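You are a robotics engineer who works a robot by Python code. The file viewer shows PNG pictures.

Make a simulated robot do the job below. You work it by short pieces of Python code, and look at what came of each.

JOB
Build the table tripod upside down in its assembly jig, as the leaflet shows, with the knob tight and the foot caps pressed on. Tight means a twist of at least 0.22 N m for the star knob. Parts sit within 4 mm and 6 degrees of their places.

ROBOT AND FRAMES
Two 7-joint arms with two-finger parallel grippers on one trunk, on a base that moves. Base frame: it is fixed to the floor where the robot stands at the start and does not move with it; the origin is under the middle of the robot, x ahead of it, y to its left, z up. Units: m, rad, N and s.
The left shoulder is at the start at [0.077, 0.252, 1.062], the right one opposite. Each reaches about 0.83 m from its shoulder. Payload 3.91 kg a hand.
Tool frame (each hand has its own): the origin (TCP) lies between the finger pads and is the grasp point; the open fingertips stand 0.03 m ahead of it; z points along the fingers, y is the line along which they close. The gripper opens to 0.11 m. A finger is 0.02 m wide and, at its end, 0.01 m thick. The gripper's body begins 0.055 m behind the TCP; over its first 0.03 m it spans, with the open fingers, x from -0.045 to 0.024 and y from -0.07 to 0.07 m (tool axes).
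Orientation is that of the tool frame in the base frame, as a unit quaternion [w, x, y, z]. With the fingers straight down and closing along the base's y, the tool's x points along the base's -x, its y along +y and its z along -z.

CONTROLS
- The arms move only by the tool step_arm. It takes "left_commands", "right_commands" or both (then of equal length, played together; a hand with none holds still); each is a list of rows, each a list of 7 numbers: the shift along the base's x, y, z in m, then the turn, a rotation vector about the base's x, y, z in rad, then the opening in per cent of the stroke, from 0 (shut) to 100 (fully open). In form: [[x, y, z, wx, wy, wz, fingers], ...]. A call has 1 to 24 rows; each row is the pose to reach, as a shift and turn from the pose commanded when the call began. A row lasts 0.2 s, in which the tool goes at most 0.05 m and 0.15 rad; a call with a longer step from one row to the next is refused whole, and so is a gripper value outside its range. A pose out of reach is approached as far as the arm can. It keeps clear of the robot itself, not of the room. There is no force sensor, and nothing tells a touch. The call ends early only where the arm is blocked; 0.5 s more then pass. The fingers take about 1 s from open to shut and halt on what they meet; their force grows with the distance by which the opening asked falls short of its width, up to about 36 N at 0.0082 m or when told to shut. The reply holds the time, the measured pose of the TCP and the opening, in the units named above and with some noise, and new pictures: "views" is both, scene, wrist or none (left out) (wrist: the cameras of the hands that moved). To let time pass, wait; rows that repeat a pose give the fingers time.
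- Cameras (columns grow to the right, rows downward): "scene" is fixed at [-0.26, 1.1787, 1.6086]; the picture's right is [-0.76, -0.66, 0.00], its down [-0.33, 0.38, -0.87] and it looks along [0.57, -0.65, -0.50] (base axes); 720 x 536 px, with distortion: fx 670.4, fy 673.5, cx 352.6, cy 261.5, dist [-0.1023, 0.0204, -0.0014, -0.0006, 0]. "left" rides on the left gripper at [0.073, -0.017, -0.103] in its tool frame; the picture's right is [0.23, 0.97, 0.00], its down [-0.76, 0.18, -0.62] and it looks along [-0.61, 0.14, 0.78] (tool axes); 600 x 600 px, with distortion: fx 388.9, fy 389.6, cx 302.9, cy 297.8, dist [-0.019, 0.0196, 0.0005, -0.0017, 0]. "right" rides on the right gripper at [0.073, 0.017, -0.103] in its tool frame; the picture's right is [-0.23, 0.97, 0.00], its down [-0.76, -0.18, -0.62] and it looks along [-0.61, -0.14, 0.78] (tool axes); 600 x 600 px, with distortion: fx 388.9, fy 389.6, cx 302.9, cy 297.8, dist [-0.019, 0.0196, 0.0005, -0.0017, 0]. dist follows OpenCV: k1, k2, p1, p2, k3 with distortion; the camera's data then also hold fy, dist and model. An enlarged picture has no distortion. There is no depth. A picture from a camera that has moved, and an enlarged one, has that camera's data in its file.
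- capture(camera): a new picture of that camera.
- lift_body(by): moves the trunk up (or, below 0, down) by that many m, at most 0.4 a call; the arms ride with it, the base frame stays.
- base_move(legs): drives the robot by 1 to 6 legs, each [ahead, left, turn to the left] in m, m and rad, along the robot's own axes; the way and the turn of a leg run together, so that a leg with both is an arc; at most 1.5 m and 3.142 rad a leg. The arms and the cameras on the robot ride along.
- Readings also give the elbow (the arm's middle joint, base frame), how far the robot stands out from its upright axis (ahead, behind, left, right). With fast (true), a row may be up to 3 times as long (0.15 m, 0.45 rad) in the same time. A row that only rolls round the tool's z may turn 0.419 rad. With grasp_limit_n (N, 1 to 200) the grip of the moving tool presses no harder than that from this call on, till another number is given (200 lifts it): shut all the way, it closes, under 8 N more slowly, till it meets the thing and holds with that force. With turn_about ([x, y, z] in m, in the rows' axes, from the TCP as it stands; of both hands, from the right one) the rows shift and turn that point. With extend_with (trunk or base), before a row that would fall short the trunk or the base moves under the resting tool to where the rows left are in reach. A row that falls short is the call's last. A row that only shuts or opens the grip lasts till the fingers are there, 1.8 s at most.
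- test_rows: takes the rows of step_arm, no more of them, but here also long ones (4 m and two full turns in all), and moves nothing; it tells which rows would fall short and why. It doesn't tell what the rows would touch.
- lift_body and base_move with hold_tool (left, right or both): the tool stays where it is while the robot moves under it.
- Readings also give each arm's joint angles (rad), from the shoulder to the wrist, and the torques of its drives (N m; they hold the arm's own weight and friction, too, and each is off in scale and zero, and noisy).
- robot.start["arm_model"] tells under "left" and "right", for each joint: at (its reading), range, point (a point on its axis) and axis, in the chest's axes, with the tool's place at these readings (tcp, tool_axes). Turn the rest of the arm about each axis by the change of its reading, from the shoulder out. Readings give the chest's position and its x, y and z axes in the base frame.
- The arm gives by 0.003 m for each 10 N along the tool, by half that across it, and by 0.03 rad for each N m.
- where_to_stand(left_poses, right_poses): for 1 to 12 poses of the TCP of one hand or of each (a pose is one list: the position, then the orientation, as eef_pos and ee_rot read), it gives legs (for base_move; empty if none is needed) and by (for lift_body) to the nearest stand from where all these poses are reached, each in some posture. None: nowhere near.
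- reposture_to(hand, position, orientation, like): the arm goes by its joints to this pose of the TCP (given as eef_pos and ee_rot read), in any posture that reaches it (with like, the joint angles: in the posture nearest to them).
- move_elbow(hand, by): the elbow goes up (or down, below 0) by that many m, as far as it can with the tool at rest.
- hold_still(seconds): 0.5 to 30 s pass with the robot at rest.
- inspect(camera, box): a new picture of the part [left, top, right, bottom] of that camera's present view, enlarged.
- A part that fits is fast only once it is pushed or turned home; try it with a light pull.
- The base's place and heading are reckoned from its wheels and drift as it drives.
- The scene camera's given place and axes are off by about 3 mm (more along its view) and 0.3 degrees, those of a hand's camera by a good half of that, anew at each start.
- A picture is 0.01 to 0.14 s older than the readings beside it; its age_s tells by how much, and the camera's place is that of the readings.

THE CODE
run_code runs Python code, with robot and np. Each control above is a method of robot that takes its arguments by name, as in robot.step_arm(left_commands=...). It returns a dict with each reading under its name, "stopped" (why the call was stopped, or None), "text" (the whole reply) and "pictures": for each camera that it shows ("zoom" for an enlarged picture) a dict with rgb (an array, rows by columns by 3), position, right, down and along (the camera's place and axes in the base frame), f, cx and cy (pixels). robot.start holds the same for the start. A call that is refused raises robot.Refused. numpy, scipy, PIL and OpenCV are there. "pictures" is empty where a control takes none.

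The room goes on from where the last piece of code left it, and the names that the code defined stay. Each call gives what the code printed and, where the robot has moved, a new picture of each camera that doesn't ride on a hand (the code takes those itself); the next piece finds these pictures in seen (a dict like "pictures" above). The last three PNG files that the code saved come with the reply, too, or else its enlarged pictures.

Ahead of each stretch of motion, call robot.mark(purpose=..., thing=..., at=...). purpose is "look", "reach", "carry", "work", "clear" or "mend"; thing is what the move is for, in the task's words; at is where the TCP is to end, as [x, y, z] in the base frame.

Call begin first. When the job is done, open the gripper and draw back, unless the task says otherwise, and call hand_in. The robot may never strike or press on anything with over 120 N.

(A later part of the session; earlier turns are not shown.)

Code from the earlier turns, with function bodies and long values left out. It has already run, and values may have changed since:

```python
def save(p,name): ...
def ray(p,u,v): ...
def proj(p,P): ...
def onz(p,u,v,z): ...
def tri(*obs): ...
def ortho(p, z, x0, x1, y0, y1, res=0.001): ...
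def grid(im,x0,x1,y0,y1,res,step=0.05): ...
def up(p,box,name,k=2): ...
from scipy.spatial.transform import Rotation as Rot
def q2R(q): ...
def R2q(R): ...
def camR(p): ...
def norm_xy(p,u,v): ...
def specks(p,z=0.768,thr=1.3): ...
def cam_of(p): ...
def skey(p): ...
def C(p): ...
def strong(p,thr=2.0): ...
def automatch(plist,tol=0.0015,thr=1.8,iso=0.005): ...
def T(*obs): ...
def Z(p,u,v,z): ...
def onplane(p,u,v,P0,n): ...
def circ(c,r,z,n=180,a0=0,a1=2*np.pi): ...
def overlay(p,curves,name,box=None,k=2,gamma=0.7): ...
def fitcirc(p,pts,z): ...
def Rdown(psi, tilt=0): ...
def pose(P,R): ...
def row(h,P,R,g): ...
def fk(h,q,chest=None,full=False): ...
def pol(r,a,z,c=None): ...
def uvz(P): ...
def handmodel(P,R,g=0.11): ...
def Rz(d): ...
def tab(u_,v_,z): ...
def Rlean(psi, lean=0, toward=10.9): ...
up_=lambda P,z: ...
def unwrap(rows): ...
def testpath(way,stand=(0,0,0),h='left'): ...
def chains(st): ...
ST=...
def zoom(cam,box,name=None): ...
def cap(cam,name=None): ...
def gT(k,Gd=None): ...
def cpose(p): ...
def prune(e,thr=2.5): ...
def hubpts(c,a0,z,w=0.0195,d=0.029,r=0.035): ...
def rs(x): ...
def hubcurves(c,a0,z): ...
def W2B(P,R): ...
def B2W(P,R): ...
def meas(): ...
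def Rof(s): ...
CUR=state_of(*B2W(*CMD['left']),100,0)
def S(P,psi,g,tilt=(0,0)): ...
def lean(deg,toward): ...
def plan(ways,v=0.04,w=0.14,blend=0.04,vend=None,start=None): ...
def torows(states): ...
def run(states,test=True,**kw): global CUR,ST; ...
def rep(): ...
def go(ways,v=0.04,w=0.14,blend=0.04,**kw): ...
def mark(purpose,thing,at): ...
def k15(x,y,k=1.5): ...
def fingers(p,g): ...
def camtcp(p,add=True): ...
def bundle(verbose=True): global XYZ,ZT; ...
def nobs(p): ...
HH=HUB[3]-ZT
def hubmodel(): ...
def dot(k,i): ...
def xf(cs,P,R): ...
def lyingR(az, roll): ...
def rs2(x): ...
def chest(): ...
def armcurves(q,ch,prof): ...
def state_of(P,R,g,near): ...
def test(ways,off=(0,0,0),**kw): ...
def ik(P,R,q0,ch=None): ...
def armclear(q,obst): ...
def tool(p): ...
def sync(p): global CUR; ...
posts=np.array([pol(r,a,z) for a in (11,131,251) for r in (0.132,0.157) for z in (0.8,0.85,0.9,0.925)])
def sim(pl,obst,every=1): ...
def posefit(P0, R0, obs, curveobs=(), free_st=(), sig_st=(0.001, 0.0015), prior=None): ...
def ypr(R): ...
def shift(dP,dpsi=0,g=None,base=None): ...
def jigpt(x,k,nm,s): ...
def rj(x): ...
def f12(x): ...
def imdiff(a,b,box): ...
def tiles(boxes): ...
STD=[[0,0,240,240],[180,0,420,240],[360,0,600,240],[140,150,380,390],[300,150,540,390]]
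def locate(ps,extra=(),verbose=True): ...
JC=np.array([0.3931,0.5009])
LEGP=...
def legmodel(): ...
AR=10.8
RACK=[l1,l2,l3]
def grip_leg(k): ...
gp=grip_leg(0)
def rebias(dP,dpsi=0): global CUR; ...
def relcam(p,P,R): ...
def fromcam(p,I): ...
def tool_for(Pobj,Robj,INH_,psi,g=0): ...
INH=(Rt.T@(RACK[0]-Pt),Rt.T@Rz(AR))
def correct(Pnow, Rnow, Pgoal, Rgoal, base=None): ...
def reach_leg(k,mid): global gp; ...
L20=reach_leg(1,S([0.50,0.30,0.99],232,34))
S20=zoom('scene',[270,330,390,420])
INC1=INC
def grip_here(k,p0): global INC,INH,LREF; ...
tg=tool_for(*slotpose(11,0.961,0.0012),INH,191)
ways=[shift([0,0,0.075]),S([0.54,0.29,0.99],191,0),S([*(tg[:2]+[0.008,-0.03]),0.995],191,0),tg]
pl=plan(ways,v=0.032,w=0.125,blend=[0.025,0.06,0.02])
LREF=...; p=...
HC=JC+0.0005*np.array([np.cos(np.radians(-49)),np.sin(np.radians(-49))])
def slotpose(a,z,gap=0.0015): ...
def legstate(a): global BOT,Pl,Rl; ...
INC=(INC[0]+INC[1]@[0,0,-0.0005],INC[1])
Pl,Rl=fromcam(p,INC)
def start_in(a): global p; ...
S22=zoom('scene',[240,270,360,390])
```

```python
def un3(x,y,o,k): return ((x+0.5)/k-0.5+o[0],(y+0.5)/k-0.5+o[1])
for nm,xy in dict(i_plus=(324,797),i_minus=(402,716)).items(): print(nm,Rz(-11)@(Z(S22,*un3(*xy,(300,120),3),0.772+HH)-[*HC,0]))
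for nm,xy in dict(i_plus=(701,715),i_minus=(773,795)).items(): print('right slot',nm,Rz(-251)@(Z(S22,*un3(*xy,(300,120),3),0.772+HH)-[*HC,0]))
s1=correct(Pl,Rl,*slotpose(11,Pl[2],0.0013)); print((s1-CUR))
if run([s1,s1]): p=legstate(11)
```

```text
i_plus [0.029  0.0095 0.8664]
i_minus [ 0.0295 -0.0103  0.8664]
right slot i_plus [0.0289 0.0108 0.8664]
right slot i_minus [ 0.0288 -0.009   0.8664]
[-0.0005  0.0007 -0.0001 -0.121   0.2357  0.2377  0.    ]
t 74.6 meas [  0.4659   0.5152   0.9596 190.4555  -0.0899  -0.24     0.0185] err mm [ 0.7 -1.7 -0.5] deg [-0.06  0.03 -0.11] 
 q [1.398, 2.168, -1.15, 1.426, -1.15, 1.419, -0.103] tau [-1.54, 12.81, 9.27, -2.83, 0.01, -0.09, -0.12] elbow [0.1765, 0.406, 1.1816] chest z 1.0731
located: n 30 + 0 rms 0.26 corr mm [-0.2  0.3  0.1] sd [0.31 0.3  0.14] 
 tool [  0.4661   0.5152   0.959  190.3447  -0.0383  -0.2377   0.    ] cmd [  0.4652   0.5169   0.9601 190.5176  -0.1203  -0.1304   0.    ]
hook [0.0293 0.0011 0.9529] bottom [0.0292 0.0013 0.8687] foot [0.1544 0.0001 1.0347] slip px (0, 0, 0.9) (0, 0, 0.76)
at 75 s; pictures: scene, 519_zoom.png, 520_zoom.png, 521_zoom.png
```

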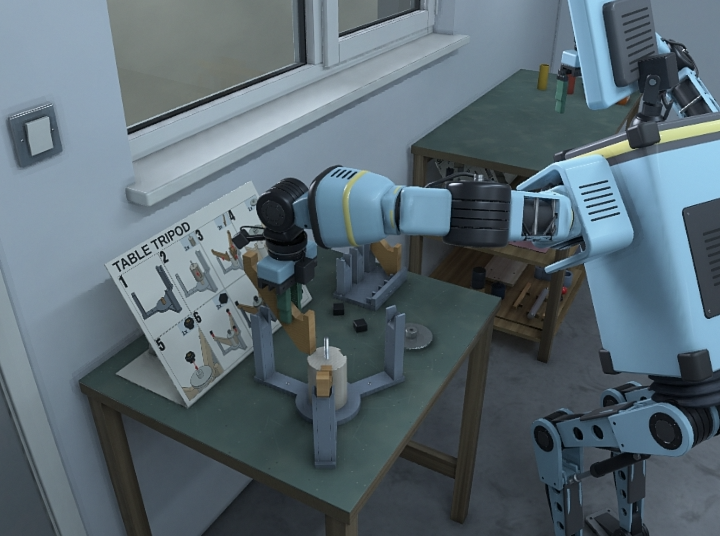

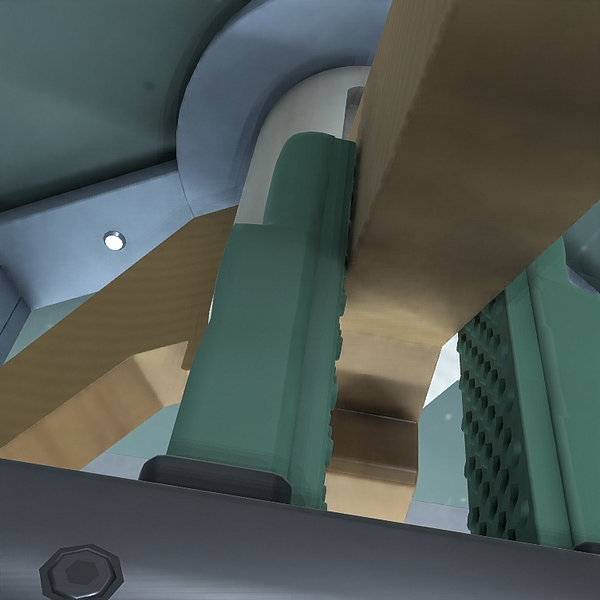

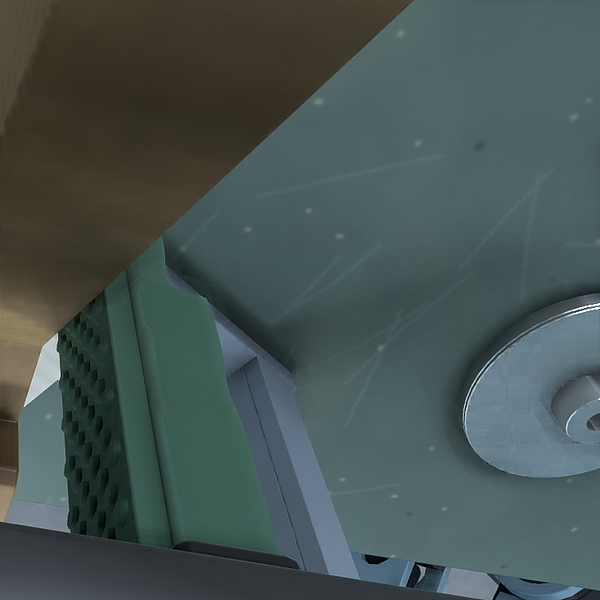

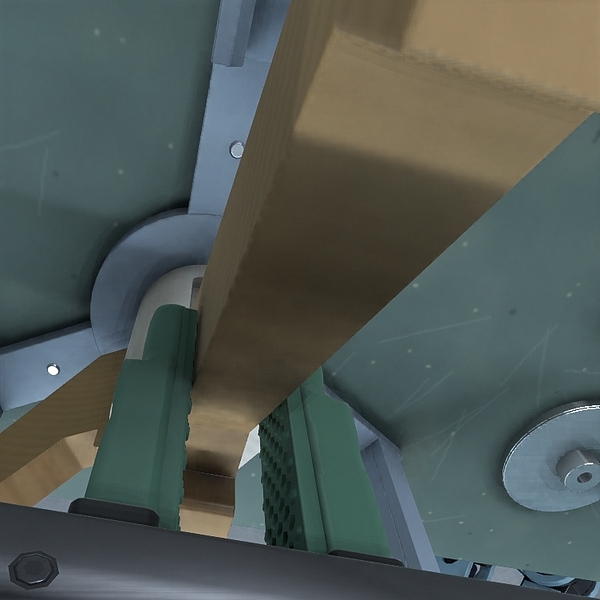

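```python
def nudge(a,rad,lat,dz=0,gain=1.0): return shift(Rz(a)@np.array([gain*(rad-BOT[0]),gain*(lat-BOT[1]),dz]))
s1=nudge(11,0.0303,-0.0002,-0.0005)
if run([s1,s1]):
    p=legstate(11)
    if abs(BOT[1]+0.0002)<0.0006:
        if run([shift([0,0,-z]) for z in (0.002,0.004,0.007,0.010)]): p=legstate(11)
S22=zoom('scene',[240,270,360,390]); overlay(S22,xf(legmodel(),Pl,Rl),'b.png',[300,120,620,480],k=3)
```

```text
t 75.4 meas [  0.469    0.5124   0.9592 190.4555  -0.0899  -0.24     0.0185] err mm [ 2.3 -3.2 -0.4] deg [-0.06  0.03 -0.11] 
 q [1.395, 2.166, -1.143, 1.429, -1.15, 1.421, -0.098] tau [-1.42, 12.58, 8.73, -3.26, 0.15, -0.13, -0.15] elbow [0.1765, 0.406, 1.1816] chest z 1.0731
located: n 30 + 0 rms 0.31 corr mm [ 0.2 -0.8  0.3] sd [0.33 0.37 0.15] 
 tool [  0.4677   0.5136   0.9593 190.3277  -0.0484  -0.2164   0.    ] cmd [  0.4666   0.5156   0.9596 190.5176  -0.1203  -0.1304   0.    ]
hook [ 0.0306 -0.0007  0.9534] bottom [ 0.0304 -0.0005  0.8692] foot [ 0.1557 -0.0018  1.0351] slip px (0, 0, 0.9) (0, 0, 0.77)
t 76.6 meas [  0.4687   0.5154   0.9481 190.4555  -0.214   -0.1359   0.0185] err mm [ 2.1 -0.2 -1.5] deg [-0.06 -0.09 -0.01] 
 q [1.4, 2.157, -1.171, 1.431, -1.152, 1.395, -0.099] tau [-1.34, 12.4, 8.38, -2.66, 0.05, -0.29, -0.05] elbow [0.1783, 0.4059, 1.1792] chest z 1.0731
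located: n 32 + 0 rms 0.35 corr mm [ 1.3 -0.1  0.1] sd [0.31 0.28 0.13] 
 tool [  0.468    0.5147   0.9484 190.3579  -0.0494  -0.2553   0.    ] cmd [  0.4666   0.5156   0.9496 190.5176  -0.1203  -0.1304   0.    ]
hook [0.031  0.0004 0.9424] bottom [0.0309 0.0006 0.8582] foot [ 0.1561 -0.0007  1.0242] slip px (0, 0, 0.89) (0, 0, 0.73)
at 77 s; pictures: scene, b.png
```

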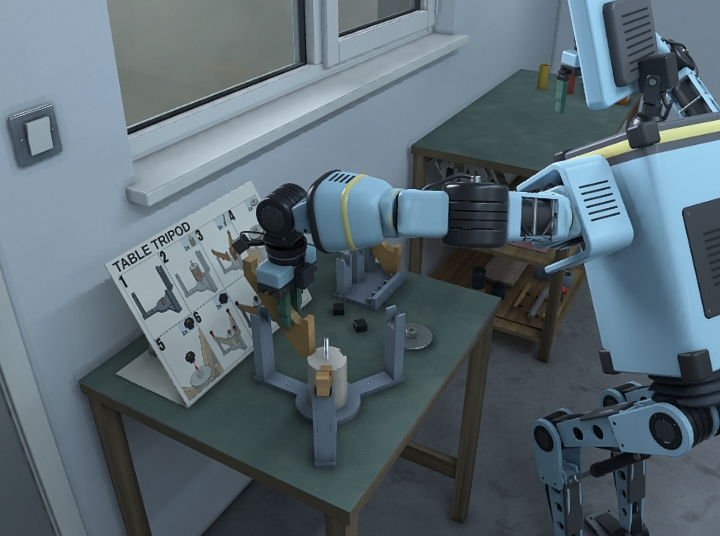

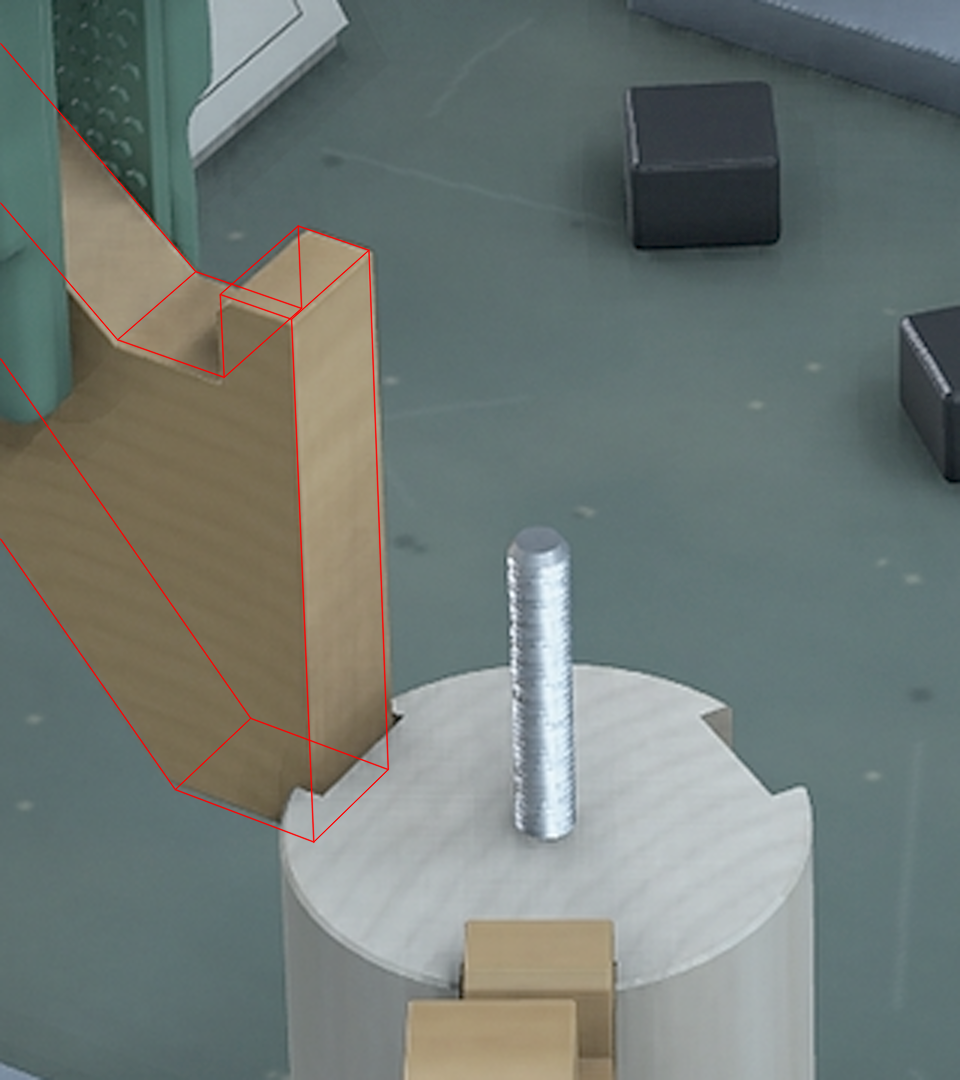

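```python
s1=nudge(11,0.0298,0.0,0.8746-Pl[2]); s1[3]+=0.45
pl=plan([s1],v=0.013)
if run(np.vstack([pl,pl[-1]])):
    p=legstate(11); S23=zoom('scene',[230,280,350,400]); overlay(S23,xf(legmodel(),*slotpose(11,0.8738,0.0005)),'b.png',k=1.6)
```

```text
t 78.2 meas [  0.466    0.5136   0.8798 191.0367   0.0465  -0.4582   0.0185] err mm [ 0.3 -1.2 -2. ] deg [ 0.07  0.17 -0.33] 
 q [1.417, 2.115, -1.342, 1.475, -1.162, 1.215, -0.077] tau [-1.65, 11.01, 7.69, -2.04, 0.58, 0.39, -0.17] elbow [0.1869, 0.4093, 1.165] chest z 1.0731
located: n 20 + 0 rms 0.34 corr mm [ 0.9  0.1 -0.4] sd [0.3  0.27 0.12] 
 tool [  0.4663   0.5135   0.8804 190.9625   0.104   -0.4291   0.    ] cmd [  0.4657   0.5149   0.8818 190.9676  -0.1203  -0.1304   0.    ]
hook [ 0.0291 -0.001   0.8743] bottom [ 0.0293 -0.0006  0.7901] foot [ 0.154  -0.0009  0.9565] slip px (0, -2, 0.52) (0, 0, 0.71)
at 78 s; pictures: scene, b.png
```

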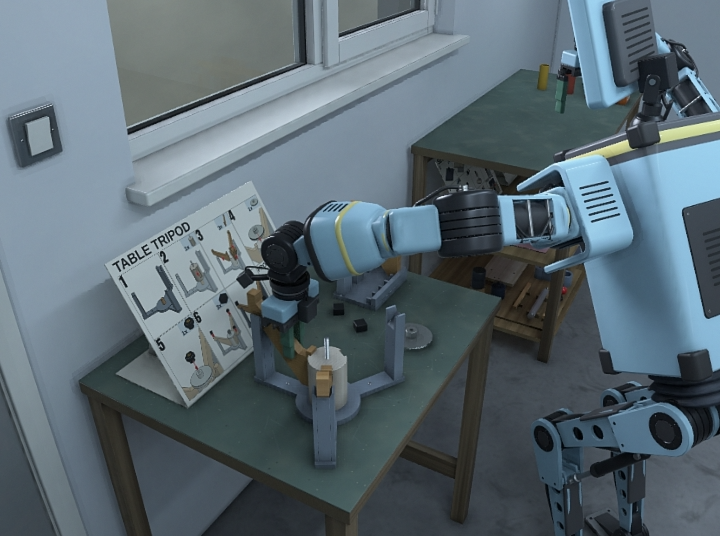

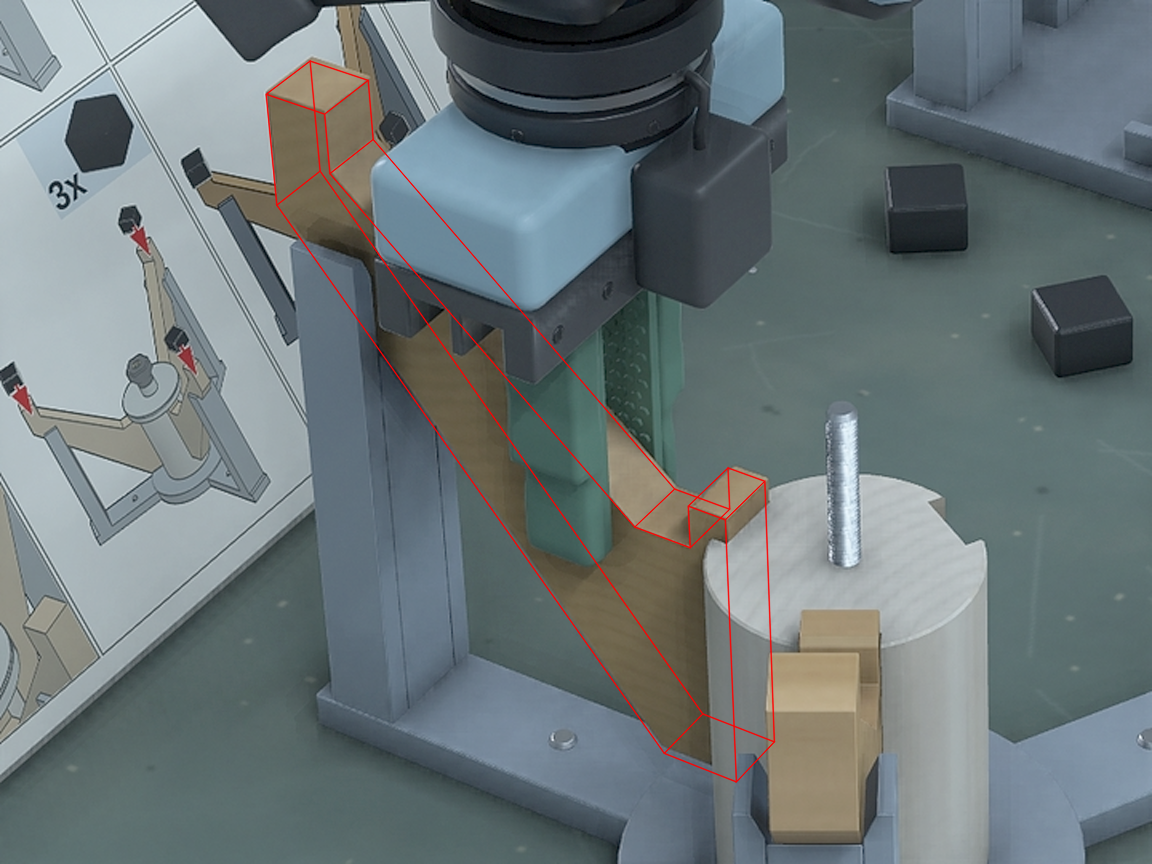

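```python
mark('clear','leg',CUR[:3]+[0,0,0.09])
run([shift([0,0,0],g=33)],test=False)
rebias([0.0006,-0.001,-0.0012],0)
L24=reach_leg(2,S([0.54,0.28,0.985],191,34))
S24=zoom('scene',[250,310,370,400]); overlay(S24,xf(hubmodel(),np.array([*HC,0.772]),Rz(11))+xf(legmodel(),*slotpose(11,0.8738,0.0005)),'b.png',k=1.6)
```

```text
t 78.8 meas [  0.4659   0.5131   0.8791 191.0367   0.036   -0.3441   0.0364] err mm [ 0.2 -1.7 -2.7] deg [ 0.07  0.16 -0.21] 
 q [1.417, 2.115, -1.346, 1.48, -1.162, 1.211, -0.073] tau [-0.7, 12.7, 8.18, -2.63, 0.12, -0.3, -0.15] elbow [0.185, 0.4076, 1.1624] chest z 1.0731
t 82.8 meas [  0.6007   0.0826   0.863  191.0367  -0.0781  -0.3547   0.0375] err mm [-1.3 -2.2 -1.6] deg [ 0.24 -0.08 -0.35] 
 q [-0.113, 2.192, 0.318, 1.869, -1.197, 1.028, 1.1] tau [12.83, 7.41, 7.41, -2.38, 0.0, -0.26, -0.09] elbow [0.4102, 0.2809, 1.1997] chest z 1.0726
located: n 2 + 0 rms 0.33 corr mm [ 2.  -1.2  0.2] sd [0.37 0.37 0.87] 
 tool [  0.6001   0.0824   0.863  190.9881  -0.0294  -0.3346   0.    ] cmd [  0.6019   0.0848   0.8646 190.8      0.       0.      34.    ]
at 83 s; pictures: scene, a.png, b.png
```

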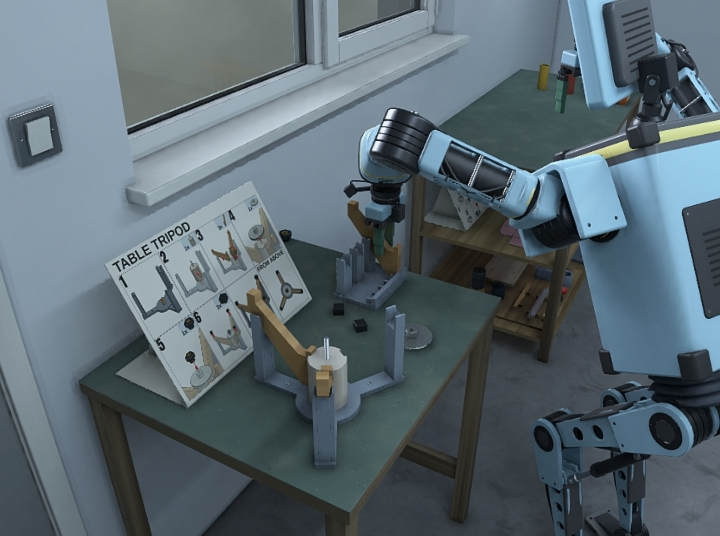

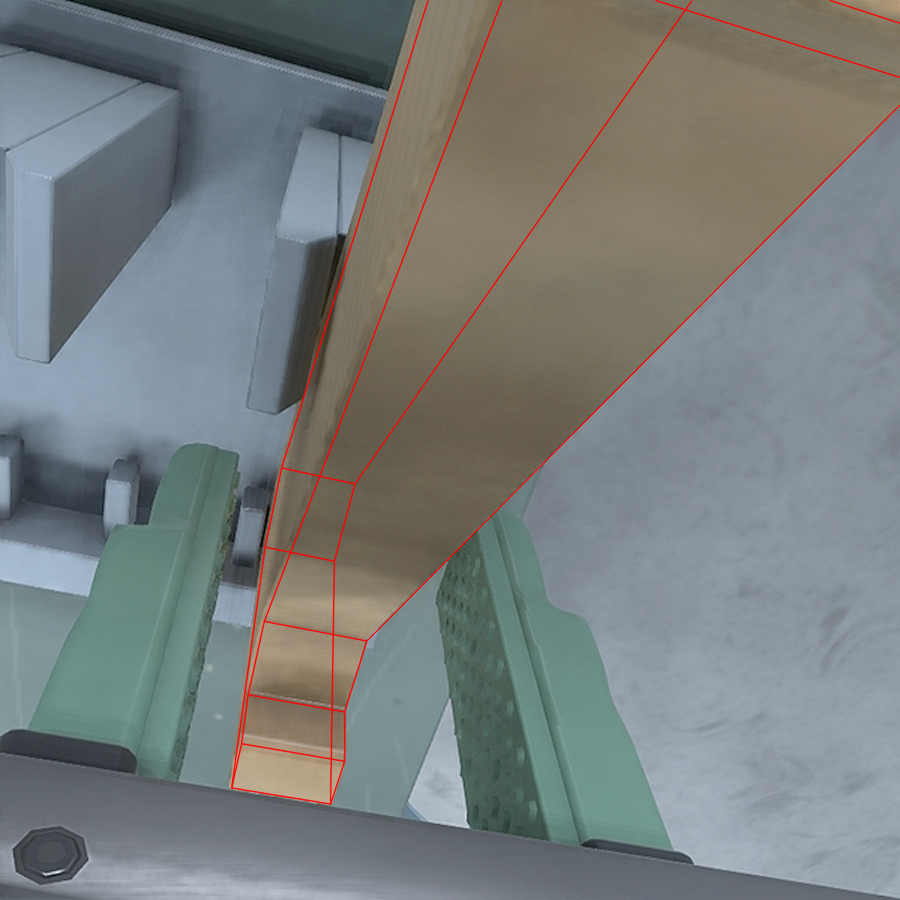

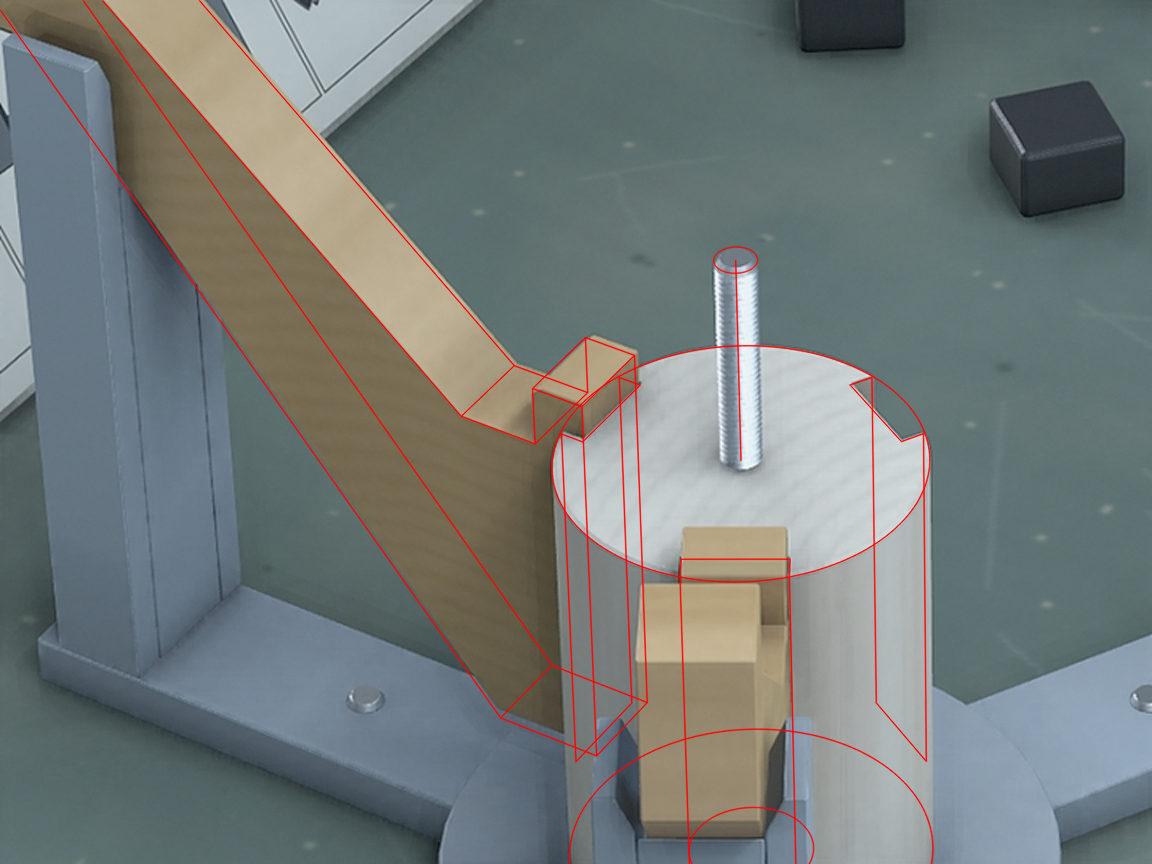

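```python
L25=grip_here(2,L24); overlay(L25,xf(legmodel(),*fromcam(L25,INC)),'c.png',k=1.3)
tg=tool_for(*slotpose(251,0.958,0.0018),INH,71); print(tg)
ways=[shift([0,0,0.085]),S([0.52,0.26,1.02],140,0),S([*(tg[:2]+[0.028,-0.018]),1.0],76,0),tg]
pl=plan(ways,v=0.032,w=0.125,blend=[0.025,0.06,0.02]); print(len(pl))
jigobs=np.vstack([posts]+[pol(r,a,z,JC) for a in (11,131) for r,z in [(0.06,0.865),(0.1,0.9),(0.145,0.956),(0.163,0.956)]]+[[*JC,0.9125]])
lp=np.vstack([np.linspace(c[i],c[i+1],6) for c in legmodel()[:2] for i in range(len(c)-1)])
jd=np.vstack([jigobs]+[lp@Rz(a).T+slotpose(a,0.8738,0)[0] for a in (11,131)])
print([round(float(np.linalg.norm((lp@(Rof(s_)@INH[1]).T+s_[:3]+Rof(s_)@INH[0])[:,None]-jd[None],axis=2).min()),3) for s_ in pl])
sim(pl,jigobs,4)
```

```text
lateral mm 1.9936594652325843
t 83.6 meas [  0.6021   0.0863   0.8638 191.0367  -0.0781  -0.3547   0.0184] err mm [ 0.5 -0.5 -0.8] deg [ 0.24 -0.08 -0.35] 
 q [-0.106, 2.185, 0.312, 1.868, -1.199, 1.031, 1.091] tau [12.27, 8.7, 7.64, -2.7, -0.13, -0.29, -0.04] elbow [0.407, 0.2824, 1.1993] chest z 1.0726
located: n 2 + 0 rms 0.1 corr mm [-1.  -0.8 -0.3] sd [0.5  0.38 0.98] 
 tool [  0.6011   0.0856   0.8638 191.0987  -0.0777  -0.4009   0.    ] cmd [  0.6015   0.0868   0.8646 190.8      0.       0.       0.    ]
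vs first leg mm [ 1.8 -0.8  2.5] deg [-0.09  0.   -0.56]
[ 0.3688  0.4301  0.9642 70.7395 -0.2779  0.3519  0.    ]
22
[0.34, 0.34, 0.336, 0.311, 0.283, 0.256, 0.23, 0.207, 0.186, 0.164, 0.144, 0.128, 0.112, 0.098, 0.087, 0.081, 0.075, 0.064, 0.056, 0.04, 0.033, 0.032]
[0.602 0.087 0.881] [-0.07  2.18  0.32  1.86 -1.17  1.08  1.07] 0.0 0.238 [0.4  0.28 1.21]
[0.579 0.134 0.969] [ 0.29  2.03  0.25  1.89 -1.16  1.39  0.76] 0.0 0.22 [0.35 0.34 1.2 ]
[0.535 0.227 1.006] [ 1.15  1.8  -0.33  1.94 -1.29  1.75  0.16] 0.0 0.155 [0.29 0.4  1.13]
[0.486 0.302 1.014] [ 1.46  2.08 -0.73  1.96 -1.2   1.65 -0.57] 0.0 0.213 [0.2  0.41 1.17]
[0.433 0.367 1.006] [ 1.66  2.25 -0.98  1.97 -1.22  1.64 -1.26] 0.0 0.201 [0.13 0.41 1.16]
[0.376 0.426 0.973] [ 1.83  2.4  -1.21  1.96 -1.3   1.62 -1.87] 0.0 0.178 [0.07 0.4  1.14]
[0.369 0.43  0.964] [ 1.84  2.42 -1.25  1.97 -1.32  1.61 -1.92] 0.0 0.172 [0.06 0.4  1.14]
at 84 s; pictures: scene, c.png
```

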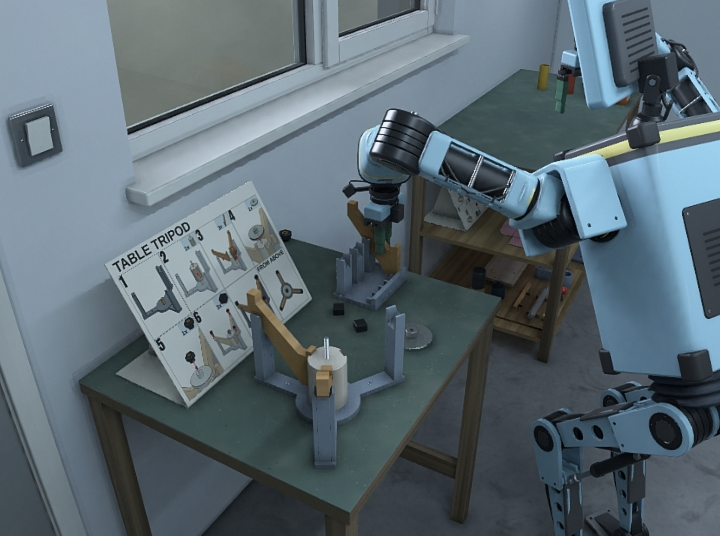

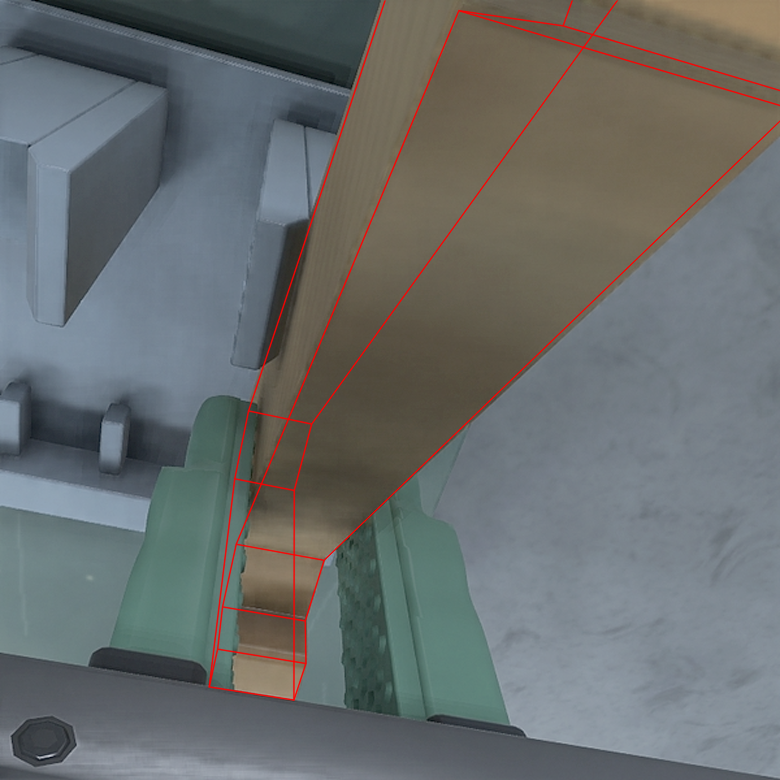

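```python
mark('carry','leg',tg[:3]-[0,0,0.085])
if run(np.vstack([pl,pl[-1]])):
    p=legstate(251); overlay(p,xf(legmodel(),Pl,Rl)+xf(hubmodel(),np.array([*HC,0.772]),Rz(11)),'a.png',k=1.5); S26=zoom('scene',[295,275,415,395]); overlay(S26,xf(legmodel(),Pl,Rl),'b.png',[120,20,660,440],k=2.3); LREF=p
```

```text
t 88.6 meas [ 0.3664  0.4319  0.9643 70.4342 -0.512   0.336   0.0184] err mm [-2.4  1.8  0.1] deg [-0.31 -0.23 -0.02] 
 q [1.866, 2.419, -1.257, 1.967, -1.323, 1.623, -1.922] tau [-6.0, 3.21, 9.65, -1.75, 0.25, -0.08, -0.07] elbow [0.0609, 0.3983, 1.1327] chest z 1.0744
located: n 23 + 0 rms 0.25 corr mm [ 1.6  0.6 -0.8] sd [0.38 0.39 0.17] 
 tool [ 0.3651  0.431   0.9649 70.5895 -0.683   0.2938  0.    ] cmd [ 0.3688  0.4301  0.9642 70.7395 -0.2779  0.3519  0.    ]
hook [ 0.0308 -0.0036  0.9584] bottom [ 0.0313 -0.0033  0.8742] foot [ 0.1552 -0.0042  1.0412] slip px (-5, 9, 0.35) (0, 1, 0.55)
at 89 s; pictures: scene, a.png, b.png
```

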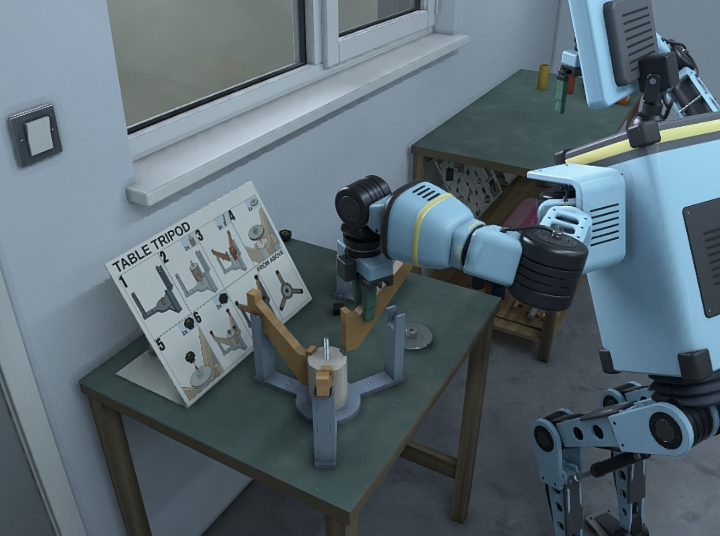

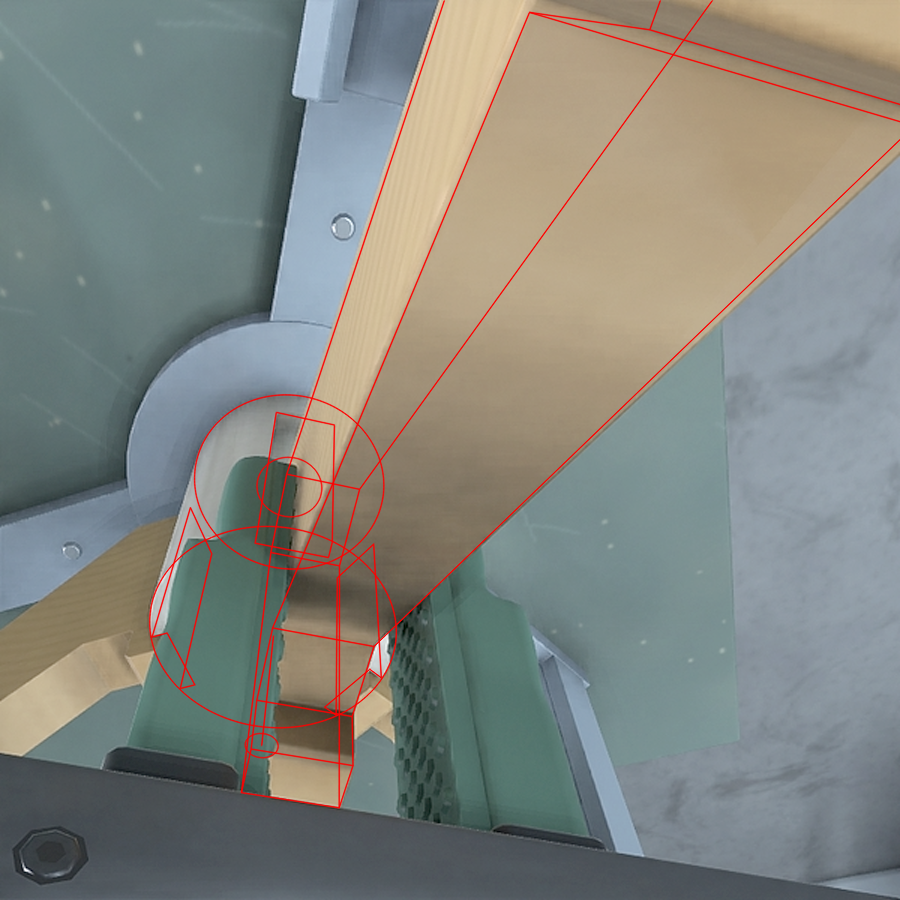

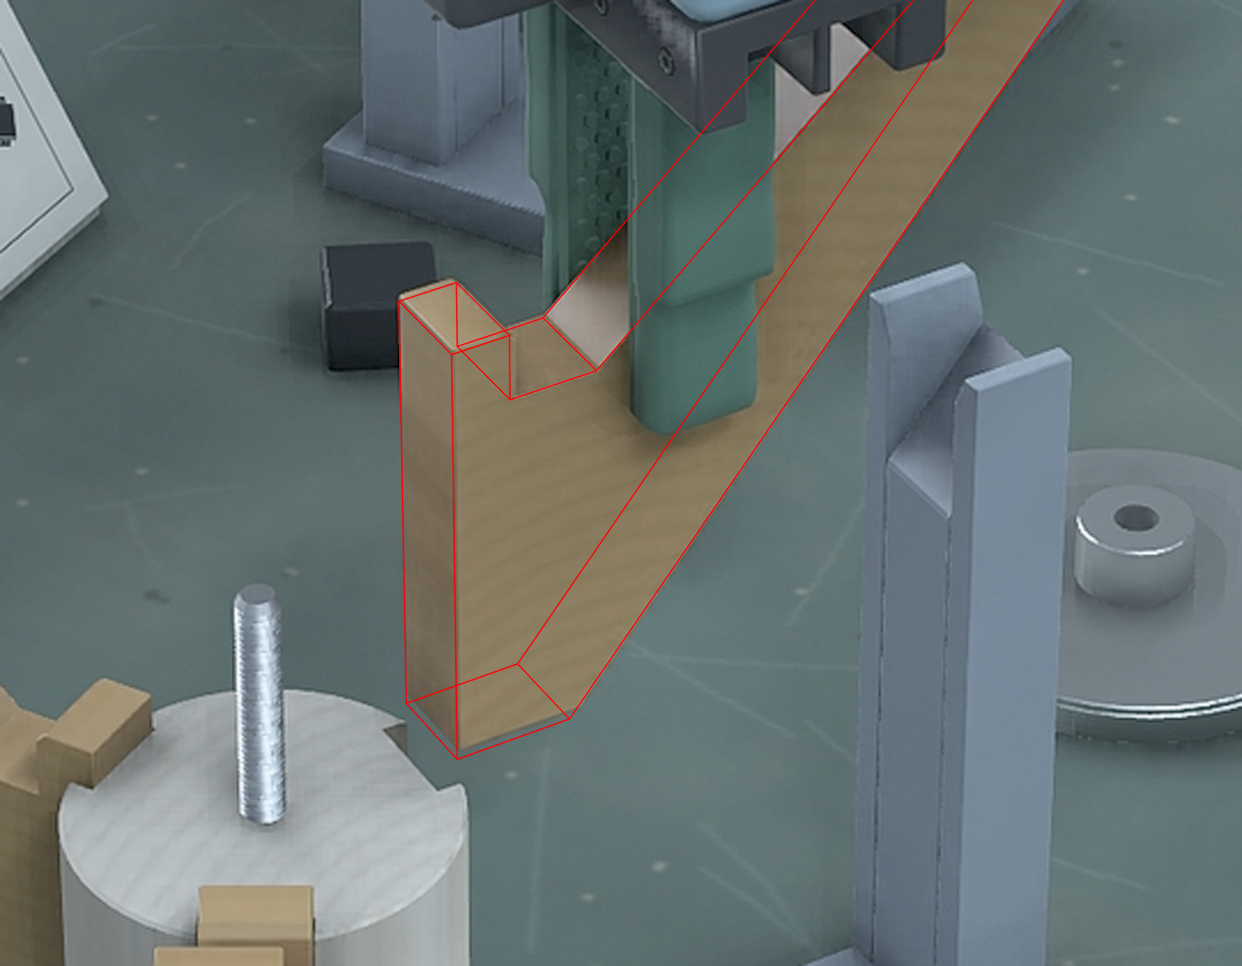

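```python
cs_=[Rz(-251)@(Z(S26,*un3(*xy,(120,20),2.3),0.772+HH)-[*HC,0]) for xy in [(384,729),(438,792)]]; print(cs_); sc=np.mean(cs_,0)
rad,lat=sc[0]+0.0013,sc[1]
s1=nudge(251,rad,lat,0.8675-BOT[2]); s1[3]+=0.3
if run([(CUR+s1)/2,s1,s1]):
    p=legstate(251)
    if abs(BOT[1]-lat)>0.0005:
        s1=nudge(251,rad,lat,0,0.9)
        if run([s1,s1]): p=legstate(251)
    if abs(BOT[1]-lat)<=0.0006:
        if run([shift([0,0,-z]) for z in (0.002,0.004,0.007,0.010)]): p=legstate(251)
S27=zoom('scene',[295,275,415,395]); overlay(S27,xf(legmodel(),Pl,Rl),'b.png',[120,100,500,460],k=3)
```

```text
[array([0.0294, 0.0102, 0.8664]), array([ 0.0289, -0.0099,  0.8664])]
t 89.3 meas [ 0.373   0.4312  0.9585 70.7538 -0.6728  0.3624  0.0184] err mm [0.7 1.4 1. ] deg [-0.29 -0.39  0.01] 
 q [1.864, 2.407, -1.276, 1.963, -1.333, 1.604, -1.915] tau [-4.85, 4.29, 9.61, -1.38, 0.07, -0.19, -0.11] elbow [0.0629, 0.3994, 1.1307] chest z 1.0744
located: n 22 + 0 rms 0.22 corr mm [ 0.2 -1.3 -0.4] sd [0.34 0.41 0.17] 
 tool [ 0.3702  0.4305  0.9573 70.7207 -0.6442  0.3932  0.    ] cmd [ 0.3724  0.4298  0.9574 71.0395 -0.2779  0.3519  0.    ]
hook [0.0295 0.0011 0.9508] bottom [0.0301 0.0012 0.8666] foot [0.154  0.001  1.0336] slip px (0, 0, 0.94) (0, 0, 0.65)
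t 89.9 meas [ 0.37    0.4295  0.9578 70.7538 -0.6728  0.3624  0.0184] err mm [-1.3 -0.3  0.3] deg [-0.29 -0.39  0.01] 
 q [1.866, 2.409, -1.274, 1.967, -1.332, 1.606, -1.913] tau [-5.39, 4.11, 9.51, -1.36, 0.21, -0.11, -0.1] elbow [0.0606, 0.4009, 1.1314] chest z 1.0744
located: n 22 + 0 rms 0.19 corr mm [ 1.1 -0.2 -0.6] sd [0.35 0.35 0.17] 
 tool [ 0.3693  0.43    0.9584 70.7239 -0.6494  0.3743  0.    ] cmd [ 0.3713  0.4298  0.9574 71.0395 -0.2779  0.3519  0.    ]
hook [0.0303 0.0005 0.9519] bottom [0.0308 0.0006 0.8677] foot [0.1548 0.0003 1.0347] slip px (0, 0, 0.94) (0, 0, 0.65)
t 91.2 meas [ 0.3706  0.4308  0.9475 70.9138 -0.646   0.5213  0.0184] err mm [-0.7  1.   0. ] deg [-0.13 -0.37  0.17] 
 q [1.88, 2.405, -1.304, 1.974, -1.353, 1.592, -1.908] tau [-5.52, 2.58, 9.51, -1.22, 0.39, -0.38, -0.2] elbow [0.0642, 0.4006, 1.1287] chest z 1.0731
located: n 21 + 0 rms 0.25 corr mm [ 1.6 -0.4 -0.4] sd [0.45 0.37 0.18] 
 tool [ 0.3693  0.4304  0.9477 70.8065 -0.5661  0.4713  0.    ] cmd [ 0.3713  0.4298  0.9474 71.0395 -0.2779  0.3519  0.    ]
hook [0.0299 0.0003 0.9413] bottom [0.0304 0.0002 0.8571] foot [0.1545 0.0004 1.024 ] slip px (-1, 0, 0.92) (0, 0, 0.66)
at 91 s; pictures: scene, b.png
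```

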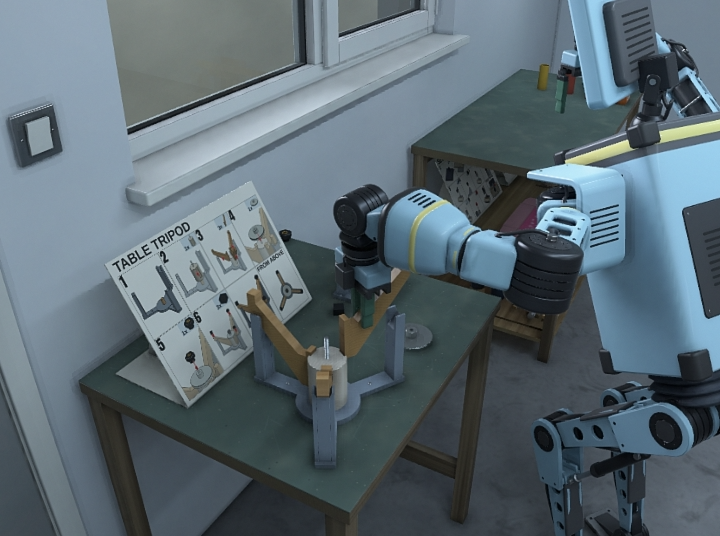

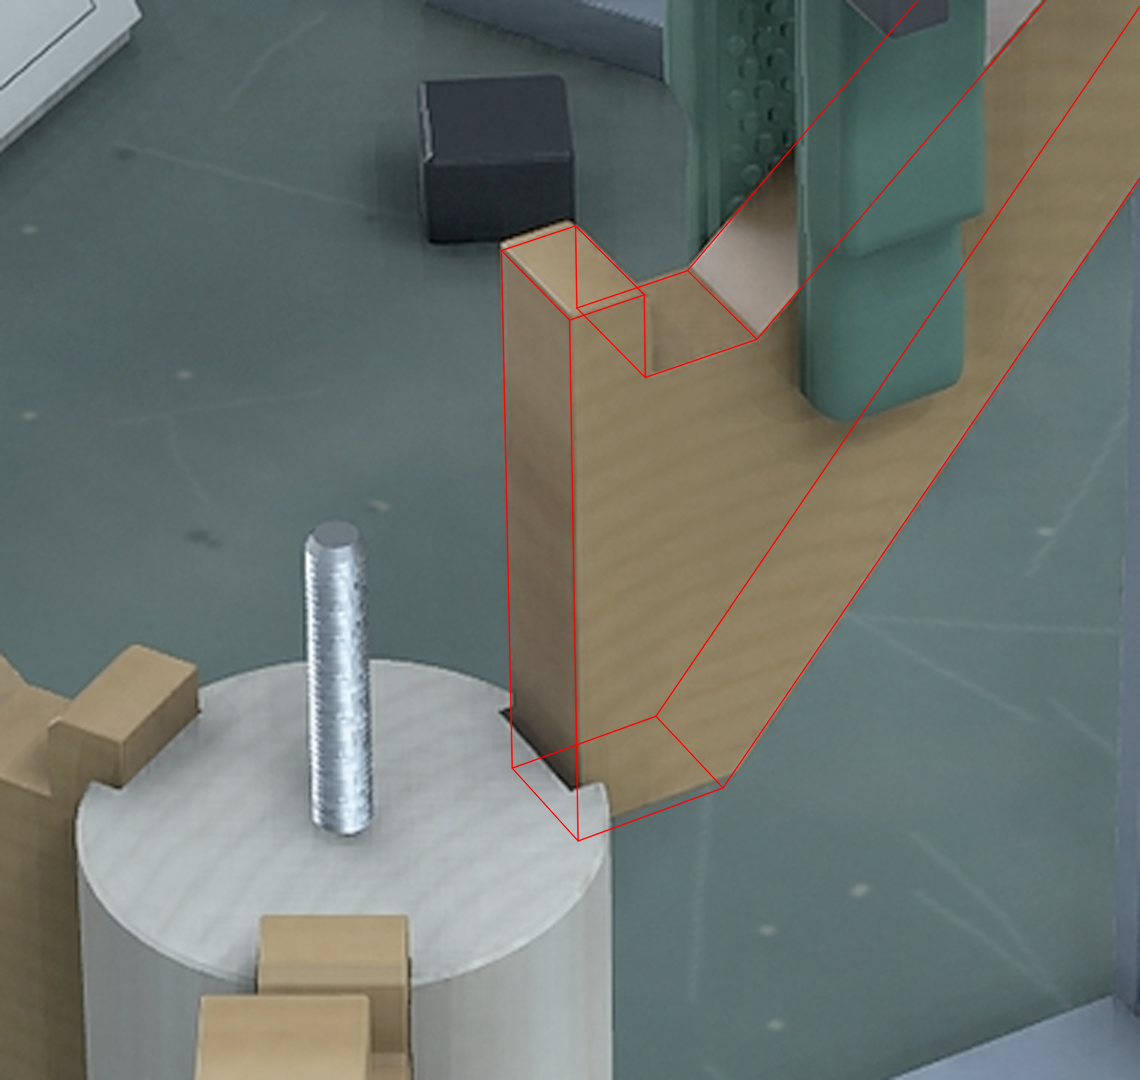

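```python
s1=nudge(251,0.0297,0.0,0.8743-Pl[2])
pl=plan([s1],v=0.013)
if run(np.vstack([pl,pl[-1]])):
    p=legstate(251); S28=zoom('scene',[295,285,415,405]); overlay(S28,xf(legmodel(),*slotpose(251,0.8738,0.0003)),'b.png',[120,0,660,500],k=2.1)
```

```text
t 92.9 meas [ 0.3714  0.4312  0.8804 70.594  -0.738   0.4571  0.0184] err mm [ 0.1  0.6 -0.1] deg [-0.45 -0.46  0.11] 
 q [1.922, 2.389, -1.517, 1.997, -1.454, 1.431, -1.904] tau [-5.18, 2.79, 9.42, -0.54, 0.05, -0.2, -0.11] elbow [0.0651, 0.407, 1.1138] chest z 1.0746
located: n 22 + 0 rms 0.31 corr mm [ 1.4 -0.6  0.1] sd [0.25 0.27 0.11] 
 tool [ 0.3694  0.4313  0.8805 70.7014 -0.7923  0.3768  0.    ] cmd [ 0.3713  0.4305  0.8804 71.0395 -0.2779  0.3519  0.    ]
hook [0.0291 0.0001 0.8739] bottom [0.0298 0.0004 0.7898] foot [ 0.1533 -0.0002  0.957 ] slip px (-1, 0, 0.88) (0, 0, 0.62)
at 93 s; pictures: scene, b.png
```

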